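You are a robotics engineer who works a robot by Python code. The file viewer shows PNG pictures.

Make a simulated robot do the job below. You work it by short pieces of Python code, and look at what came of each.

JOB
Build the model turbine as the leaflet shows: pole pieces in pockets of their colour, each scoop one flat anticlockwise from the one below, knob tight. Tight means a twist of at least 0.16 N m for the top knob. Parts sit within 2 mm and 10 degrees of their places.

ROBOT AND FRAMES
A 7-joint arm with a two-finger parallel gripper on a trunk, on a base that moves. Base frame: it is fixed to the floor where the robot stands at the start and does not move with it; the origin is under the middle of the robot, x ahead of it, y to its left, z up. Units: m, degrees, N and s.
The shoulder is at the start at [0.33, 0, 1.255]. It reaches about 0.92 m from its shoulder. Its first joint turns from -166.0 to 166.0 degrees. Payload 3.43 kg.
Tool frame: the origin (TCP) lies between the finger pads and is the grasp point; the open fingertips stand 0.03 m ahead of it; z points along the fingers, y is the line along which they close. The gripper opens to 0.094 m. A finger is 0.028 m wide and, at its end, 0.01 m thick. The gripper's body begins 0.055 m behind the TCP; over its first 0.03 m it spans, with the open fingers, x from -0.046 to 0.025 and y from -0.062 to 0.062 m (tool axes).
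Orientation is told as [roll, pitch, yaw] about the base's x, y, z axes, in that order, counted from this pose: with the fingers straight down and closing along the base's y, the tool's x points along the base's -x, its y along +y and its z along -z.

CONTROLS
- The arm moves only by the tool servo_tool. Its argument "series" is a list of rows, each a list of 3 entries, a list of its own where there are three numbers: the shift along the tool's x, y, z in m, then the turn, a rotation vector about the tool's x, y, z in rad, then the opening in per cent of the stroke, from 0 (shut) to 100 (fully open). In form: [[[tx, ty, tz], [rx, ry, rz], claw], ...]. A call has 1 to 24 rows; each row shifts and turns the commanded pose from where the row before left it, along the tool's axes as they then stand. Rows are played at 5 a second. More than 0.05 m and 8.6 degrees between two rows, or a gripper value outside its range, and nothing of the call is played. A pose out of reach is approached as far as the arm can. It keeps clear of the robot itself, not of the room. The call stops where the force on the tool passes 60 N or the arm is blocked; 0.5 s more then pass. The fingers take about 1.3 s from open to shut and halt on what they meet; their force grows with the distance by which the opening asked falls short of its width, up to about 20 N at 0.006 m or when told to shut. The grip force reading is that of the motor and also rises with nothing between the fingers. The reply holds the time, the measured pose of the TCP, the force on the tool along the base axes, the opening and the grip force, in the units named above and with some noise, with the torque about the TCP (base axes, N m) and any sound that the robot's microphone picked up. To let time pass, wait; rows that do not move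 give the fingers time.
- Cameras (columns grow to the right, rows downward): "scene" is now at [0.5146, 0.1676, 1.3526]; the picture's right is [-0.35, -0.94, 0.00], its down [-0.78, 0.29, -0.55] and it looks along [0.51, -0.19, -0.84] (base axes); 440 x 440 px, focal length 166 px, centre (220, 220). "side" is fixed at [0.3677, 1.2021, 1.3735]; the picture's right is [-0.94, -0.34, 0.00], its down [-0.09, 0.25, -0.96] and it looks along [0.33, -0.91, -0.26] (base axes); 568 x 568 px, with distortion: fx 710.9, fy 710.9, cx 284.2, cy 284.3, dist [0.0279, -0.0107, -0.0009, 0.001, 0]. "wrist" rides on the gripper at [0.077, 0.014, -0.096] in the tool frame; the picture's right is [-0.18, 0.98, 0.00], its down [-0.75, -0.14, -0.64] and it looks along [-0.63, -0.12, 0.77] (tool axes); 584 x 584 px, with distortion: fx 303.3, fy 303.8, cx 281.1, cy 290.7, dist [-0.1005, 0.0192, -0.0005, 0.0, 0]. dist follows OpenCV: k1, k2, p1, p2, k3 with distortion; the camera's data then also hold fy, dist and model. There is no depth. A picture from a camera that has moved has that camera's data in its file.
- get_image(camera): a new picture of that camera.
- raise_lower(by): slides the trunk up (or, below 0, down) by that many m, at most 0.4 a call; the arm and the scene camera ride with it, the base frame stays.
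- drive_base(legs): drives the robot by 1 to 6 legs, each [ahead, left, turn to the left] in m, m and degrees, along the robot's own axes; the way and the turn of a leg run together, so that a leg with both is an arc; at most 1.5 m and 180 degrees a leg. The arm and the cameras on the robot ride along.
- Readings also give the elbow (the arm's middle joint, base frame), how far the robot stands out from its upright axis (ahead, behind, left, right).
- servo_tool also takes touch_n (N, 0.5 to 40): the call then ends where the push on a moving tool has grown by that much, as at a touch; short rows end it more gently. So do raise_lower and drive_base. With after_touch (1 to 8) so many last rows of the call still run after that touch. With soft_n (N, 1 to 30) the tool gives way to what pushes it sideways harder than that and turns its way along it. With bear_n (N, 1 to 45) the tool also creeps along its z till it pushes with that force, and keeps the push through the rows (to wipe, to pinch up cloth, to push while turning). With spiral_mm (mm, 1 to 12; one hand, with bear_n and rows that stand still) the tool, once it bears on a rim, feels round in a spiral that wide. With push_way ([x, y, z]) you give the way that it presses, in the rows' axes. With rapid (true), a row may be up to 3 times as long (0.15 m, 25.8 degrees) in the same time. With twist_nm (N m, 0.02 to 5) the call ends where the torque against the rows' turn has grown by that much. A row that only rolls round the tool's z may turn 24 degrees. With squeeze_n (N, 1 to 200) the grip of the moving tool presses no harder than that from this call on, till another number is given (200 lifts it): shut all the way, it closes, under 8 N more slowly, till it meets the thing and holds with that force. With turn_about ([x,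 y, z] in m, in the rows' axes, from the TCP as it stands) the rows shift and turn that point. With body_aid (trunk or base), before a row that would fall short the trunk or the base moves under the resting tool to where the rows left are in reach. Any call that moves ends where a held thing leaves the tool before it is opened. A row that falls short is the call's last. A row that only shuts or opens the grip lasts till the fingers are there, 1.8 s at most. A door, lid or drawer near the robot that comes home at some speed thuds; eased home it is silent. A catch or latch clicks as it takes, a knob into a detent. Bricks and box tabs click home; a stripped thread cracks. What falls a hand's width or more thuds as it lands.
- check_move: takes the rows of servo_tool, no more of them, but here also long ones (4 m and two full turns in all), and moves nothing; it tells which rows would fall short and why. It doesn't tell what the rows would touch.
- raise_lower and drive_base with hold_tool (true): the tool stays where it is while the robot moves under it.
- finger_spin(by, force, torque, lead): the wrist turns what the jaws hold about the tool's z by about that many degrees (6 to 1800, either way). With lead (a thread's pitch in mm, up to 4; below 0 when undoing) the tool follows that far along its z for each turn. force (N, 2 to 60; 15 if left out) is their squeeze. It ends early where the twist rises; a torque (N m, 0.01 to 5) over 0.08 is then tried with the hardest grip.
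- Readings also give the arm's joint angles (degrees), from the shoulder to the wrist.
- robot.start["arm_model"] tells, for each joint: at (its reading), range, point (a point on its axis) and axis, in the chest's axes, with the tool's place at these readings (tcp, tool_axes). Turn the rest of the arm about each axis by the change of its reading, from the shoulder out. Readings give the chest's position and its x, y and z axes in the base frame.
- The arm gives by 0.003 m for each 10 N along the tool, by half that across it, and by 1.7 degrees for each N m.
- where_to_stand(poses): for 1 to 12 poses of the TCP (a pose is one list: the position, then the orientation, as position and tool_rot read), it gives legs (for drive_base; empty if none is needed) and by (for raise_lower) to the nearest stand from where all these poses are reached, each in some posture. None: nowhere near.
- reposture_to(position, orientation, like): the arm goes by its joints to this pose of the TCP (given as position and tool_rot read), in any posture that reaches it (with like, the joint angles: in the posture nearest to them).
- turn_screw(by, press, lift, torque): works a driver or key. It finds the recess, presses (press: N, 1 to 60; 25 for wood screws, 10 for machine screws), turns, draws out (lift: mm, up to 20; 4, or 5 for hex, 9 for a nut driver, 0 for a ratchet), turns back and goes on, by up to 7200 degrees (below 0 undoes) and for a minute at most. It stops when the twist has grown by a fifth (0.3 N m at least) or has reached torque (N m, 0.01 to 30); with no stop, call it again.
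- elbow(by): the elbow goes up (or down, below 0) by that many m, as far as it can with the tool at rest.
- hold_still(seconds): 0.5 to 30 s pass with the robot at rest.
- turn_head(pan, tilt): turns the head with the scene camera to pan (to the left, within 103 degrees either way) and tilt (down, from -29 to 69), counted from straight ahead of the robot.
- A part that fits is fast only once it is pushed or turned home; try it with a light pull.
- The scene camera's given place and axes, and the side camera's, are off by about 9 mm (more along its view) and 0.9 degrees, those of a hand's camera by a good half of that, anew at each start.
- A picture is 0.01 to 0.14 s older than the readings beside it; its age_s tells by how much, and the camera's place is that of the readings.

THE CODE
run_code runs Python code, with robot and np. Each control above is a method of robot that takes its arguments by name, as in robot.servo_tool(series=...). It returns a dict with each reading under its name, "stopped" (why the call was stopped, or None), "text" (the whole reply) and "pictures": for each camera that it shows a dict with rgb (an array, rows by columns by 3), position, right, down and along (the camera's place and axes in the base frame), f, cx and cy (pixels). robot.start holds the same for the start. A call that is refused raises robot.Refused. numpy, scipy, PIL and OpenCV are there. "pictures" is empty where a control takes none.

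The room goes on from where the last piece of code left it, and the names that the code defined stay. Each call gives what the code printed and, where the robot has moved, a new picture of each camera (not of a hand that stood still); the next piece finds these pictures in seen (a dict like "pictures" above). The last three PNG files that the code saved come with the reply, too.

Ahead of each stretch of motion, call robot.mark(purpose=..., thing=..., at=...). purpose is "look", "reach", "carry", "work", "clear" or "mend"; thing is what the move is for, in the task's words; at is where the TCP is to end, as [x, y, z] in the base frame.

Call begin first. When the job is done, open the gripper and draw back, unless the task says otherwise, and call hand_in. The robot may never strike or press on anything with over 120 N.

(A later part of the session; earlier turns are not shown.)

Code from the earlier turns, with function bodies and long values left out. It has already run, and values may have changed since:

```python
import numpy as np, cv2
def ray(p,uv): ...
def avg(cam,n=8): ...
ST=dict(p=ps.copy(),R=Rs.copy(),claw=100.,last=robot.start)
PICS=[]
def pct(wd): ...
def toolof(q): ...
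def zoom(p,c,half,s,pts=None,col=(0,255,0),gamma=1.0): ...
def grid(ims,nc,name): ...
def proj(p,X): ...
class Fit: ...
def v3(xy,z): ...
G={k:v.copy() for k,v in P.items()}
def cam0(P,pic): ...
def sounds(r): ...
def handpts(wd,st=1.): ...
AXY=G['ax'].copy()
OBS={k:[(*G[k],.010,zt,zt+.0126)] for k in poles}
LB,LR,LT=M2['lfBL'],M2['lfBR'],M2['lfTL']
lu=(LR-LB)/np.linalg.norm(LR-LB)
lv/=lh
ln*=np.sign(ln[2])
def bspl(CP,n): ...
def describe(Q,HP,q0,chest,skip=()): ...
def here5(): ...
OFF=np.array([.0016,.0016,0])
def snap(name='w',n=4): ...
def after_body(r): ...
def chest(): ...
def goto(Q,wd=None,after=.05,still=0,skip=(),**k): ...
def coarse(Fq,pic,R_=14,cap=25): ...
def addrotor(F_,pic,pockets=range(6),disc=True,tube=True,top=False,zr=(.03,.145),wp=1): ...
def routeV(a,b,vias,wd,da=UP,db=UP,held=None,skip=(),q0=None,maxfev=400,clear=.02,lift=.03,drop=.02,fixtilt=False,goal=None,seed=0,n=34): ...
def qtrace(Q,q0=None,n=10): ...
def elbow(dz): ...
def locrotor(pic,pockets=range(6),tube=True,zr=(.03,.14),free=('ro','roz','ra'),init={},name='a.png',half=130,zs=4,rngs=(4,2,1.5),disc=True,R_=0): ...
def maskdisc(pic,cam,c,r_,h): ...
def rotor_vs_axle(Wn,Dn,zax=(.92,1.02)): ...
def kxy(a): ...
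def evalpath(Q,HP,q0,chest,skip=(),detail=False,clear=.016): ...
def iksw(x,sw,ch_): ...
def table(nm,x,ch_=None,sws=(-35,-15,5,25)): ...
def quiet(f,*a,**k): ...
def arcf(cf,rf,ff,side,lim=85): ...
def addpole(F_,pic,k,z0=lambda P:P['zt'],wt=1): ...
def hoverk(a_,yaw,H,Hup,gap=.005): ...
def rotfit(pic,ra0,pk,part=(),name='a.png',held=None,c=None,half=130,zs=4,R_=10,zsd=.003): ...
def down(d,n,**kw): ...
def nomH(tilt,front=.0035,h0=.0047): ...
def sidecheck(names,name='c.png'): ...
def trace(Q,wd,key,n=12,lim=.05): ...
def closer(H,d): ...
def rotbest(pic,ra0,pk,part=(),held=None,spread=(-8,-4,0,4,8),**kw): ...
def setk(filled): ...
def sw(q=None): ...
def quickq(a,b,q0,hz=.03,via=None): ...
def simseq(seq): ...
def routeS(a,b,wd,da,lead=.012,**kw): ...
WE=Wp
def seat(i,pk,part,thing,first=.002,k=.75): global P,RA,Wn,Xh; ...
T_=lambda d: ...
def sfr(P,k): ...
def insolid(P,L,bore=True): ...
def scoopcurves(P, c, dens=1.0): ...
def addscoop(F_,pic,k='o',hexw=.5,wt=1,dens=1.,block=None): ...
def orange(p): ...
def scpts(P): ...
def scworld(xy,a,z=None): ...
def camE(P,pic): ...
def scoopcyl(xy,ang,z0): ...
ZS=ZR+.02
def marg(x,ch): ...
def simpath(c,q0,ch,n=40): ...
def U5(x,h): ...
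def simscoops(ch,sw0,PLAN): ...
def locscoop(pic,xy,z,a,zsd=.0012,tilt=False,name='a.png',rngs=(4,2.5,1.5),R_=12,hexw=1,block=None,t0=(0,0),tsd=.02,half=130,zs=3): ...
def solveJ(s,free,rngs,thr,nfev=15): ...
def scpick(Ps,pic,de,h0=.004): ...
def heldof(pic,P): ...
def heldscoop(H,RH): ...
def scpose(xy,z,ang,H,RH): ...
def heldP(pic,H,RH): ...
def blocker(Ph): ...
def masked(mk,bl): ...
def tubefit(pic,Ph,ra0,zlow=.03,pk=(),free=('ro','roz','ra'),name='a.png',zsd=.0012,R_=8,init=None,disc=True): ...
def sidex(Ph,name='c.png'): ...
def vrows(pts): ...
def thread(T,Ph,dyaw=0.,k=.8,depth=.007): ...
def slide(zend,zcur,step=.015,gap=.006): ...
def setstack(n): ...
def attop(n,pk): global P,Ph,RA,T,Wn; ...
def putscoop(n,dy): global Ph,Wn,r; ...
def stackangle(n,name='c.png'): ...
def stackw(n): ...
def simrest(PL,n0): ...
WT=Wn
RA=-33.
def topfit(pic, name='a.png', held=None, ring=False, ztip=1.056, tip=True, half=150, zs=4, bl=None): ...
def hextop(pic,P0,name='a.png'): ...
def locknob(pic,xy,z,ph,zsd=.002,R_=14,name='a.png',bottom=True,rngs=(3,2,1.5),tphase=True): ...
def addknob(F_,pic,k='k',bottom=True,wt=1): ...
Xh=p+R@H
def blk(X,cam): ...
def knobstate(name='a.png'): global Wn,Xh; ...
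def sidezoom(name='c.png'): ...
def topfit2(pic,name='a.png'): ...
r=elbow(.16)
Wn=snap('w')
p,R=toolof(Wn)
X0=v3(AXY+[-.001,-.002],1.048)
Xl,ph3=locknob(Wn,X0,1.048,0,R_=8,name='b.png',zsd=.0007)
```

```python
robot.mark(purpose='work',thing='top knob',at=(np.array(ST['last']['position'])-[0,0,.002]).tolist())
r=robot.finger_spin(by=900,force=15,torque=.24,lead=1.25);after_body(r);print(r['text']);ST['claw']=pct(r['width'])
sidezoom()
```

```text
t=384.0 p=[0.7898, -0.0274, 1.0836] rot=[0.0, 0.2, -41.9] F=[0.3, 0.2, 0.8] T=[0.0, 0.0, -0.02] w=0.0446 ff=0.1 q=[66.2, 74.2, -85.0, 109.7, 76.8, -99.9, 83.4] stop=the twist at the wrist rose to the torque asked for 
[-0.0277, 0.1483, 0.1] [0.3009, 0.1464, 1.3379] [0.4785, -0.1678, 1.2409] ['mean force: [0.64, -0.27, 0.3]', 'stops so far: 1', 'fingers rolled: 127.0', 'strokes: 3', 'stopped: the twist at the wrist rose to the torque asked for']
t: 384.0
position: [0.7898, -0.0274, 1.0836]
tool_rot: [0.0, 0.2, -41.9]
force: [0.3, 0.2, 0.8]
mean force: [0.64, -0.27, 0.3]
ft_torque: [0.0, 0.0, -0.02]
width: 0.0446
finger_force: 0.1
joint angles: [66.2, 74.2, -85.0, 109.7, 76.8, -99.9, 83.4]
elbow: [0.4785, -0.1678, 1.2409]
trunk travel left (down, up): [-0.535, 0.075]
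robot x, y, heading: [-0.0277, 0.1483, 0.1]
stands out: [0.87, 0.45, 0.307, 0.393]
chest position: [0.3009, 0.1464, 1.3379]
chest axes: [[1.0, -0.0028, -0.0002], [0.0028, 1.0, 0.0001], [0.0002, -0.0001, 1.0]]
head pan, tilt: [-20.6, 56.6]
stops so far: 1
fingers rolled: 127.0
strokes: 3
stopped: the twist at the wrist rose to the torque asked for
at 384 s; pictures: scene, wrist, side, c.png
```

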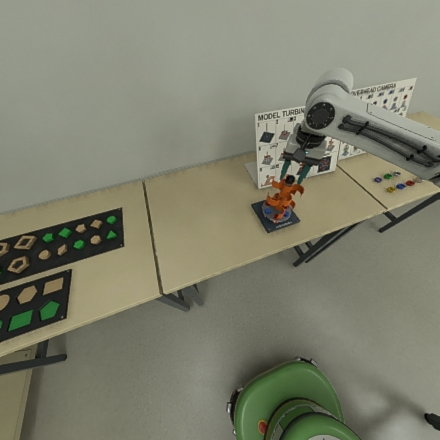

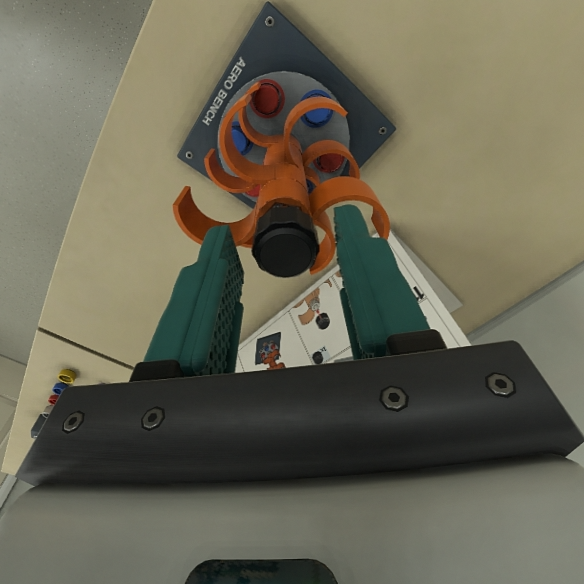

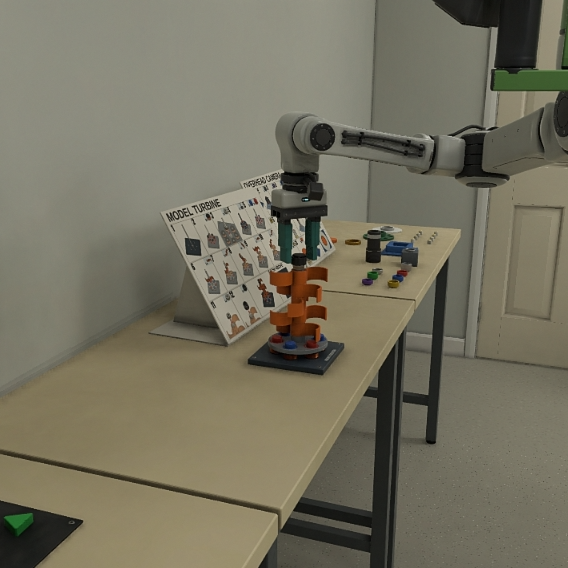

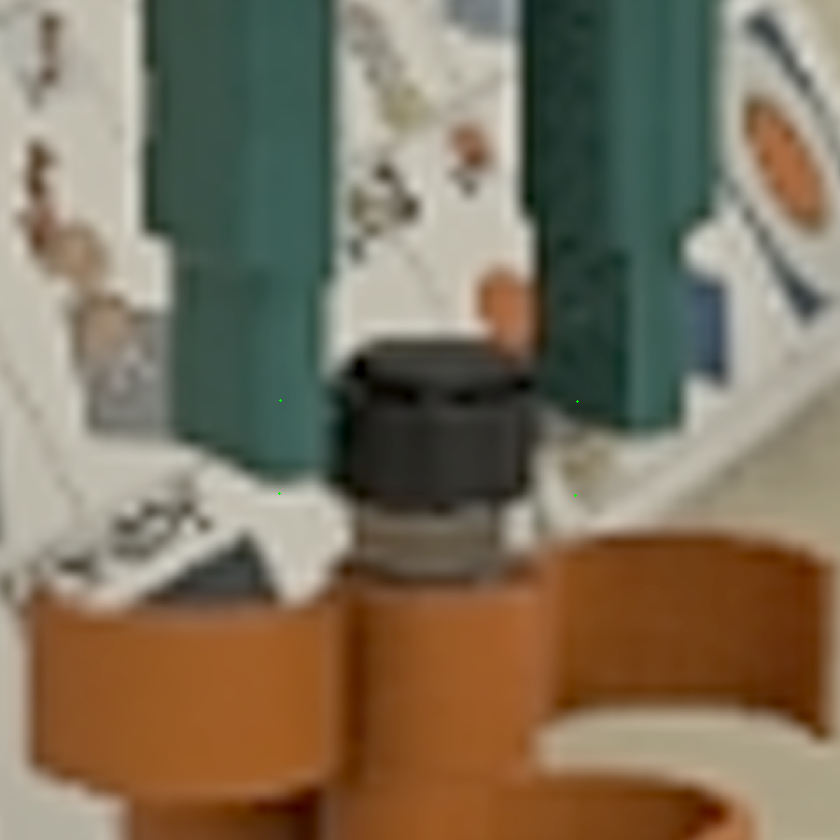

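```python
Wn=snap('w');p,R=toolof(Wn);Xh=v3(AXY+[-.001,-.002],1.0475)
Xl,ph4=locknob(Wn,Xh,1.0475,4+127-36*3,R_=8,name=None,zsd=.003);Xh=Xl
P=topfit2(Wn);print('knob bottom over top scoop bottom %.1f mm (ring top at 36.3)'%((Xl[2]-P['oz'])*1e3),(Xl[:2]-P['oc'])*1e3)
D=avg('side',8);D['name']='D';cm=cam0(G,D);v=cm['position'][:2]-AXY;v/=np.linalg.norm(v)
zs=np.arange(1.03,1.072,.0005);col=[]
for off in(-.004,0,.004):
    u=proj(cm,np.c_[np.tile(AXY+v*.011+off*np.array([-v[1],v[0]]),(len(zs),1)),zs]).astype(np.float32);col.append(cv2.remap(D['rgb'],u[None,:,0],u[None,:,1],cv2.INTER_CUBIC)[0])
col=np.mean(col,0);print([(round(z*1e3,1),c.round().astype(int).tolist()) for z,c in zip(zs[::2],col[::2])][2:24])
OBS['knob']=[(*AXY,.015,1.047,1.067)]
a=here5();b=np.r_[.69,.035,1.17,-25,5]
Q=bspl([a,U5(a,.03),U5(a,.06),b+[.04,-.025,-.005,-6,-2],b],100);qe=describe(Q[::2],handpts(.0446,.8),ST['last']['joint angles'],chest());qtrace(Q);trace(Q,.0446,'knob',lim=.07)
```

```text
knob [ 0.7879 -0.029   1.0475] shift [ 0.7 -0.1  0. ] lobes 6.8 rms 0.23 n 204 in tool [ 0.5  0.  36.6]
top scoop [ 0.7877 -0.0297] 1.009377140328279 26.69070552095976 0.5463369662664088 270
knob bottom over top scoop bottom 38.1 mm (ring top at 36.3) [0.1852 0.6481]
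[(np.float64(1032.0), [112, 52, 17]), (np.float64(1033.0), [112, 54, 20]), (np.float64(1034.0), [108, 56, 26]), (np.float64(1035.0), [102, 57, 31]), (np.float64(1036.0), [79, 44, 24]), (np.float64(1037.0), [54, 29, 13]), (np.float64(1038.0), [51, 35, 21]), (np.float64(1039.0), [64, 52, 40]), (np.float64(1040.0), [68, 58, 45]), (np.float64(1041.0), [66, 55, 40]), (np.float64(1042.0), [64, 53, 37]), (np.float64(1043.0), [64, 53, 37]), (np.float64(1044.0), [72, 62, 48]), (np.float64(1045.0), [75, 66, 54]), (np.float64(1046.0), [58, 51, 42]), (np.float64(1047.0), [36, 31, 24]), (np.float64(1048.0), [25, 21, 16]), (np.float64(1049.0), [21, 19, 15]), (np.float64(1050.0), [21, 19, 16]), (np.float64(1051.0), [22, 20, 18]), (np.float64(1052.0), [22, 21, 18]), (np.float64(1053.0), [21, 20, 18])]
 len 0.17 hand: all 6mm knob, mid 20mm knob, end 110mm knob; arm 314mm leaflet; limit 9 (j6); ikerr 0.0; end q [  73.   79.  -78.  137.   86. -106.   87.] elbow [ 0.44 -0.19  1.28]
[[66, 74, -85, 109, 77, -100, 83], [66, 76, -83, 110, 79, -101, 84], [66, 77, -82, 110, 80, -102, 84], [66, 78, -81, 111, 81, -103, 84], [67, 78, -80, 113, 82, -104, 85], [67, 79, -79, 116, 83, -104, 85], [68, 79, -79, 119, 84, -105, 85], [70, 79, -79, 125, 85, -105, 86], [71, 79, -78, 130, 85, -106, 86], [73, 79, -78, 137, 86, -106, 87]]
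knob [(0, 5.6), (9, 5.6), (16, 6.5), (24, 11.8), (30, 17.6), (36, 99.0), (42, 99.0), (47, 99.0), (52, 99.0), (57, 99.0), (62, 99.0), (69, 99.0)]
at 384 s; pictures: a.png
```

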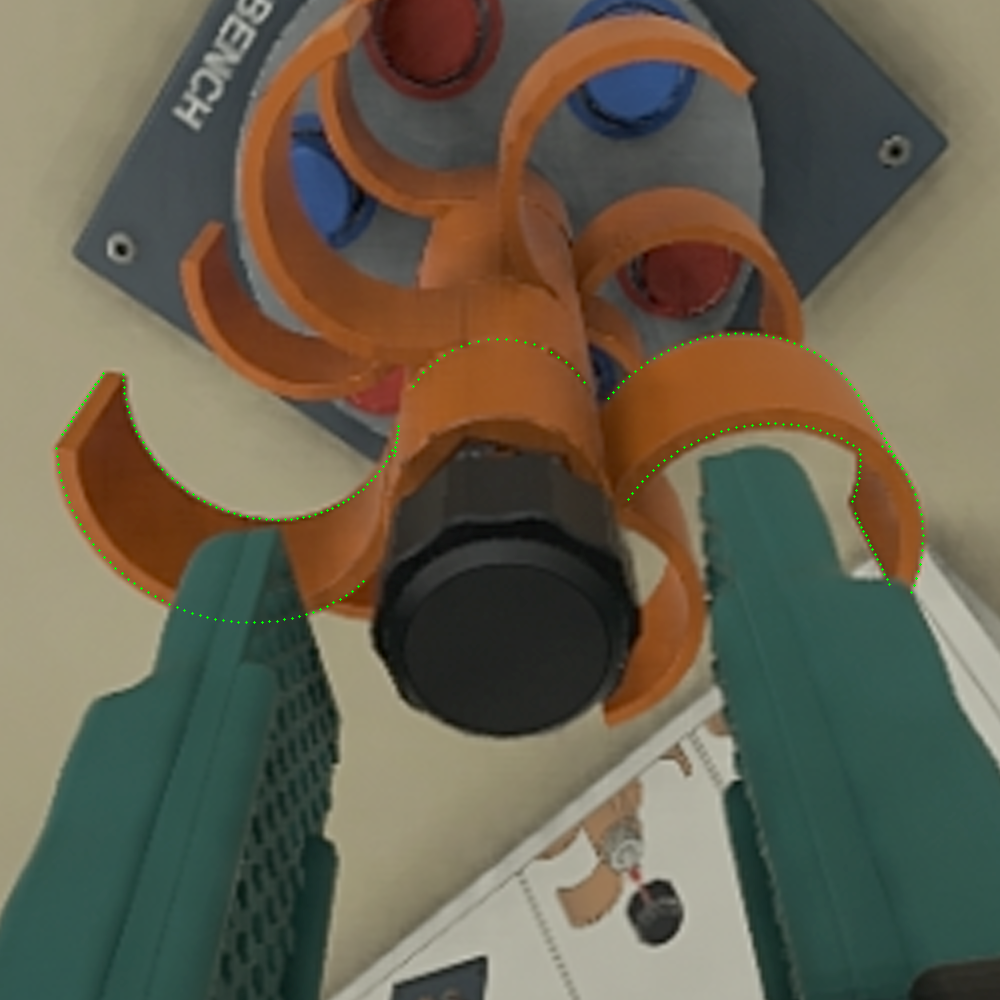

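```python
robot.mark(purpose='clear',thing='top knob',at=(b[:3]+OFF).tolist())
r=goto(Q,wd=.08,after=.045,still=1)
Wf=snap('w');ra=stackangle(5,name=None)
D=avg('side',8);D['name']='D';S_=avg('scene',6)
grid([zoom(D,proj(cam0(G,D),v3(AXY,.96)),72,6,gamma=.8),zoom(Wf,(285,170),144,3,gamma=.8)],2,'a.png')
print(r['width'],sounds(r))
```

```text
opened clearance 36 mm knob
t=385.8 p=[0.6895, 0.0367, 1.1702] rot=[0.1, -5.0, -24.9] F=[-0.5, 0.6, -0.2] T=[0.0, 0.01, -0.01] w=0.0796 ff=0.1 q=[73.9, 85.5, -82.1, 137.6, 87.8, -98.4, 87.7] stop=None 
   cam-cmd [-0.9  0.4  0.6] [ 0.03 -0.1   0.09] read-cmd [-2.1  0.1  0.2] elbow [0.4357, -0.1999, 1.3184] ['stops so far: 1']
stack angle -33.0
0.0796 ['stops so far: 1']
at 386 s; pictures: scene, wrist, side, a.png
```

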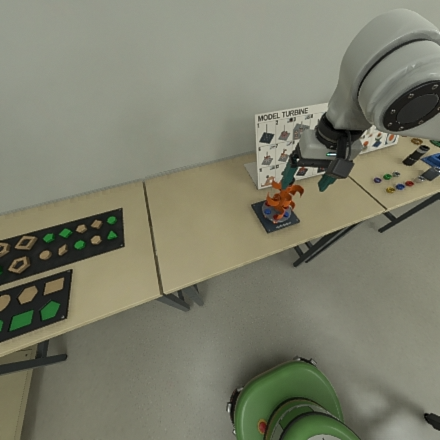

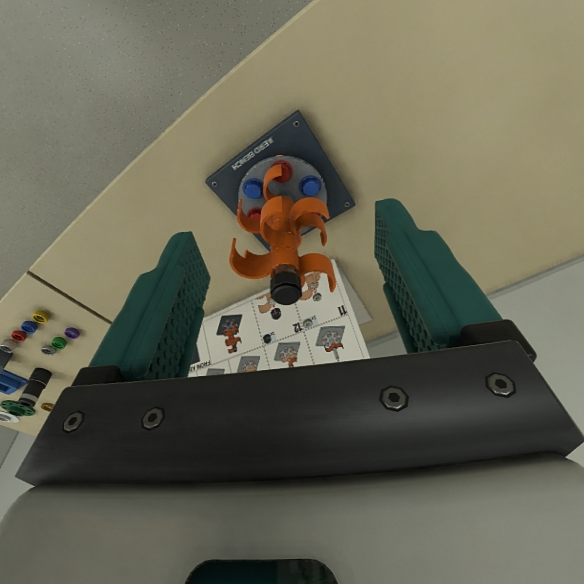

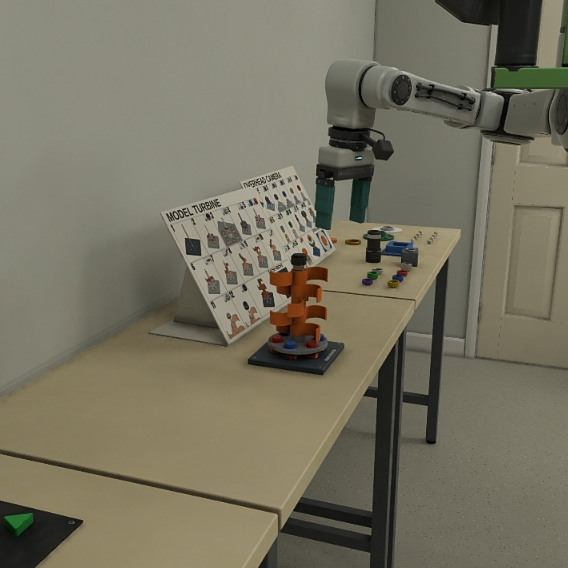

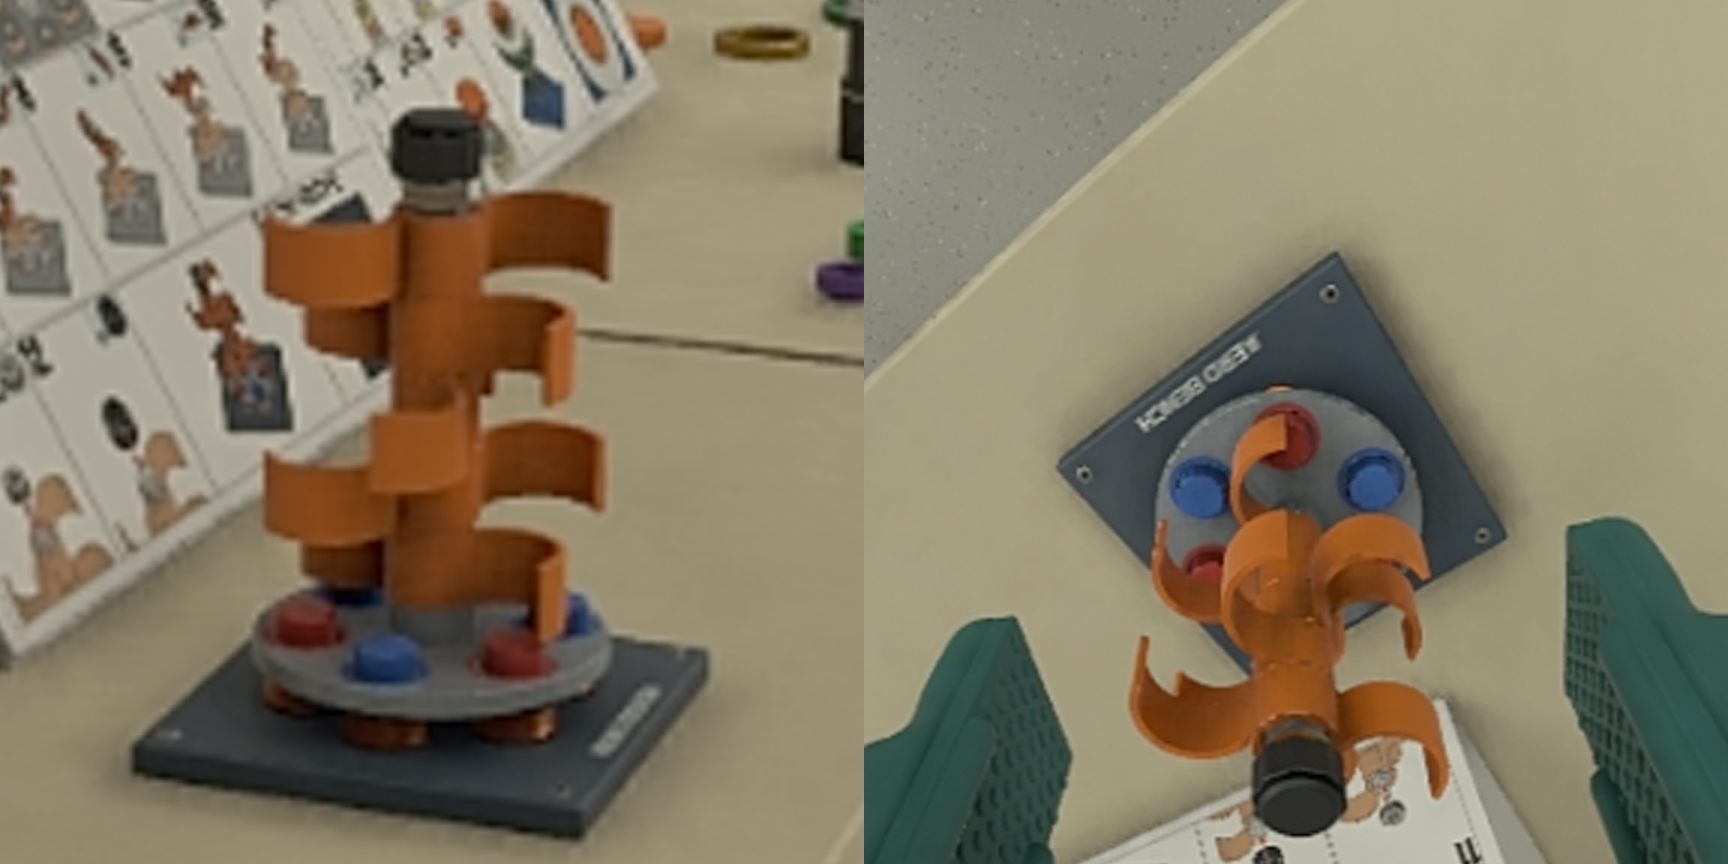

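```python
best=None
for j,p_ in enumerate(PICS):
    if p_['name']=='w' and np.linalg.norm(p_['cmd'][0][:2]-[.785,-.383])<.02 and p_['cmd'][0][2]>.92: best=j
pl=PICS[best];cm=cam0(G,pl)
def rect(p_,c_uv,half=.055,res=.00016):
    cm=cam0(G,p_);v=ray(cm,np.array(c_uv,float));t=((LB-cm['position'])@ln)/(v@ln);C=cm['position']+t*v
    up=lv if lv[2]>0 else -lv;rt=lu if lu[1]<0 else -lu;n=int(2*half/res);g_=(np.arange(n)+.5)*res-half
    X=C+g_[None,:,None]*rt-g_[:,None,None]*up;u=proj(cm,X.reshape(-1,3)).reshape(n,n,2).astype(np.float32)
    return cv2.remap(p_['rgb'],u[...,0],u[...,1],cv2.INTER_CUBIC)
ims=[rect(WE,(468,262)),rect(WE,(291,281))]
ims.append(cv2.resize(zoom(WT,(275,150),150,3,gamma=.9)[::-1,::-1],ims[0].shape[:2]))
grid(ims,3,'a.png')
```

```text
at 386 s; pictures: none, as the robot has not moved
```

```python
import os
grid([cv2.resize(i,(520,520),interpolation=cv2.INTER_AREA) for i in ims],3,'final_cmp.png');print(os.path.abspath('final_cmp.png'),[i.shape for i in ims])
```

```text
/workdir/runs/start0/final_cmp.png [(687, 687, 3), (687, 687, 3), (687, 687, 3)]
at 386 s; pictures: final_cmp.png
```

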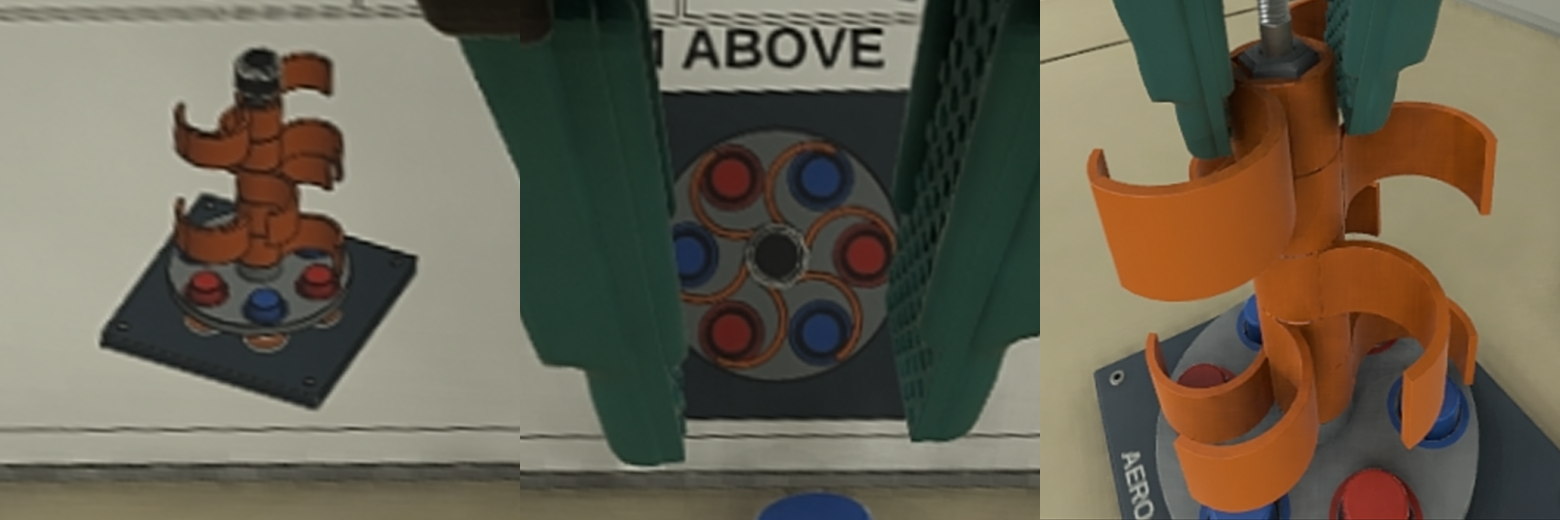

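```python
from PIL import Image
for cam in ["side","wrist","scene"]:
    r = robot.get_image(camera=cam)
    p = r["pictures"][cam]
    im = Image.fromarray(np.asarray(p["rgb"]).astype(np.uint8))
    im = im.resize((im.width*2, im.height*2), Image.LANCZOS)
    im.save(f"final_{cam}.png")
print(r["text"][:800])
```

```text
taken
at 386 s; pictures: final_side.png, final_wrist.png, final_scene.png
```

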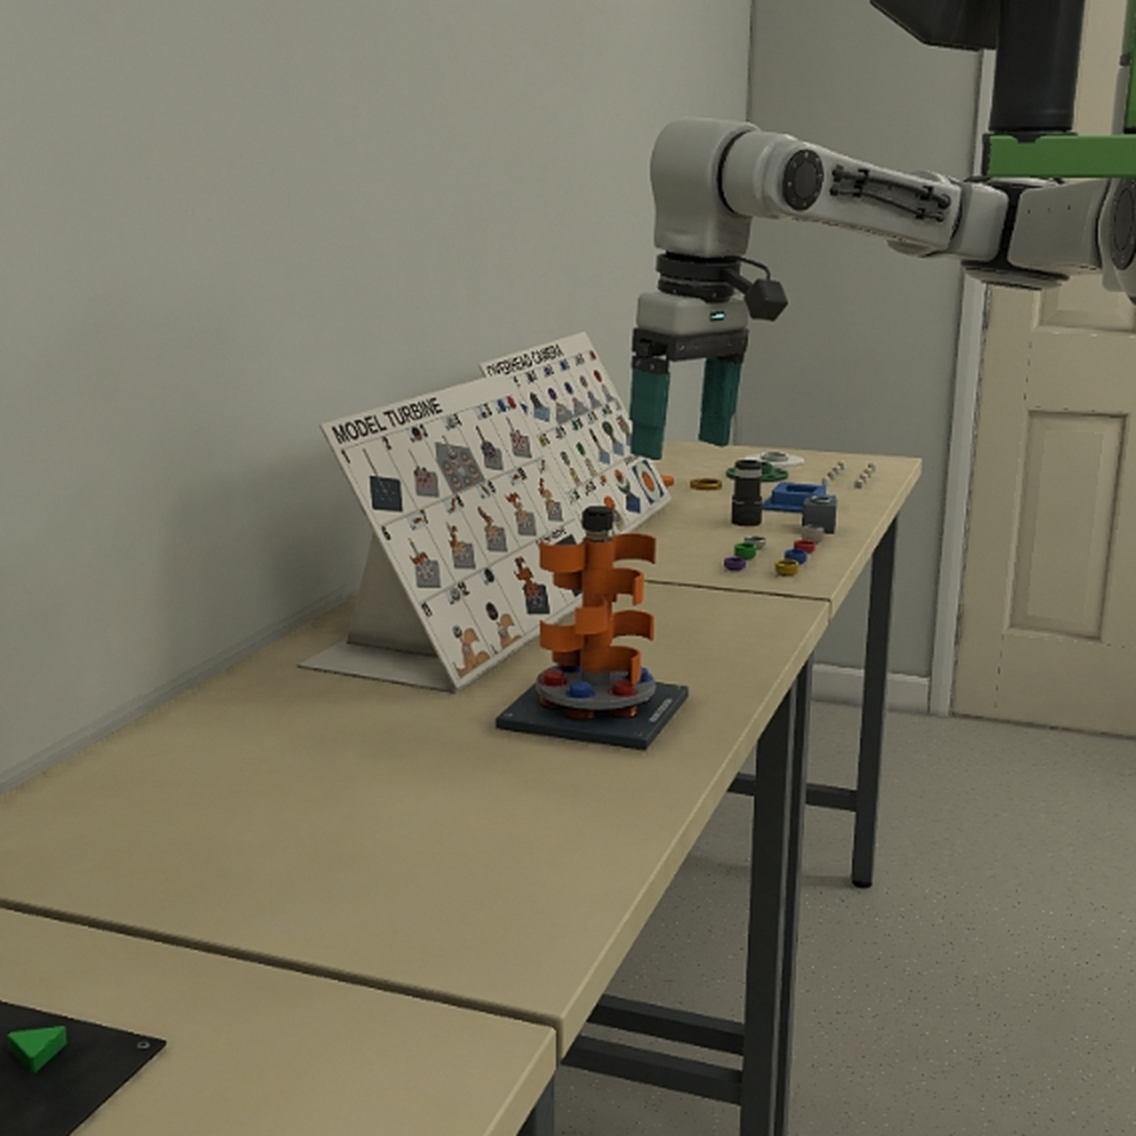

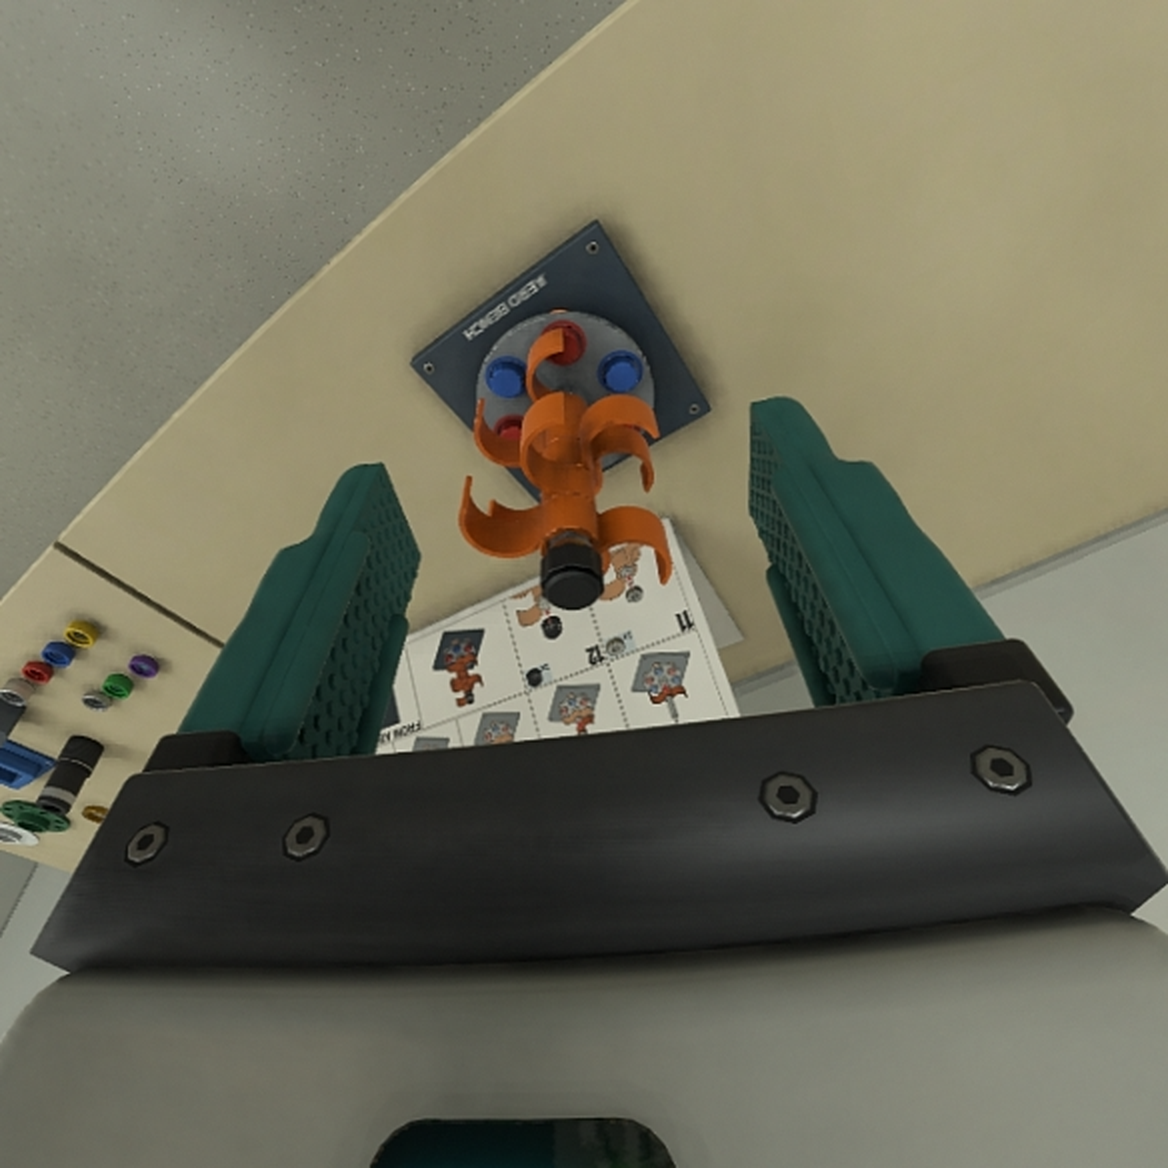

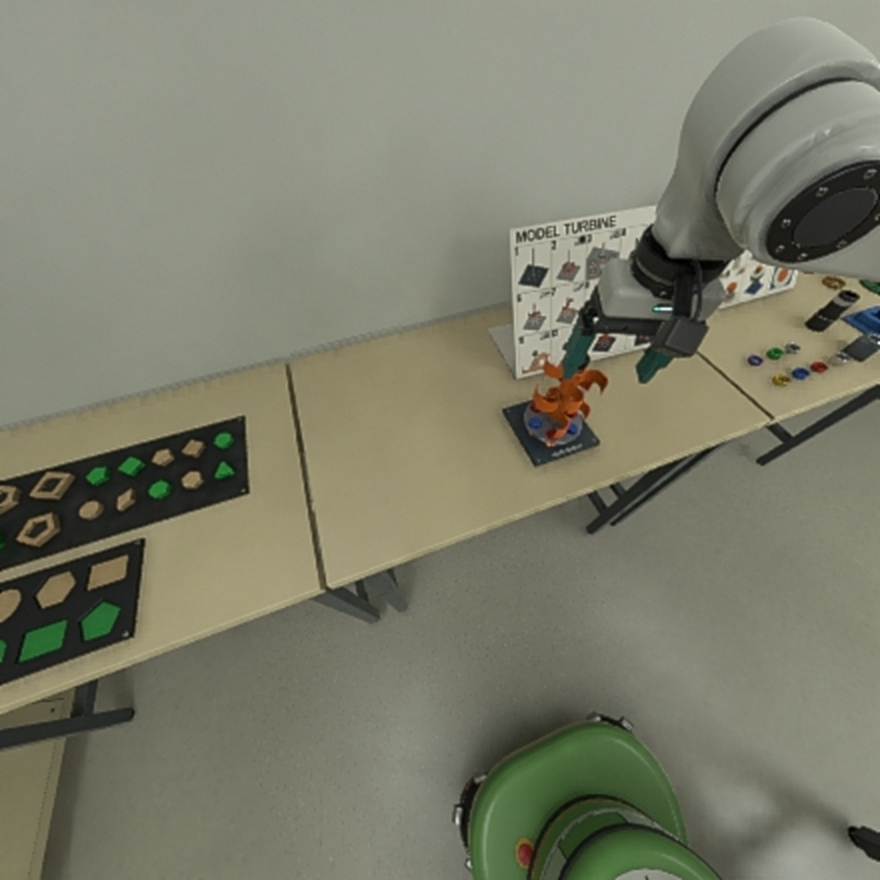

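Request:
hand_in()

```text
Handed in.
```

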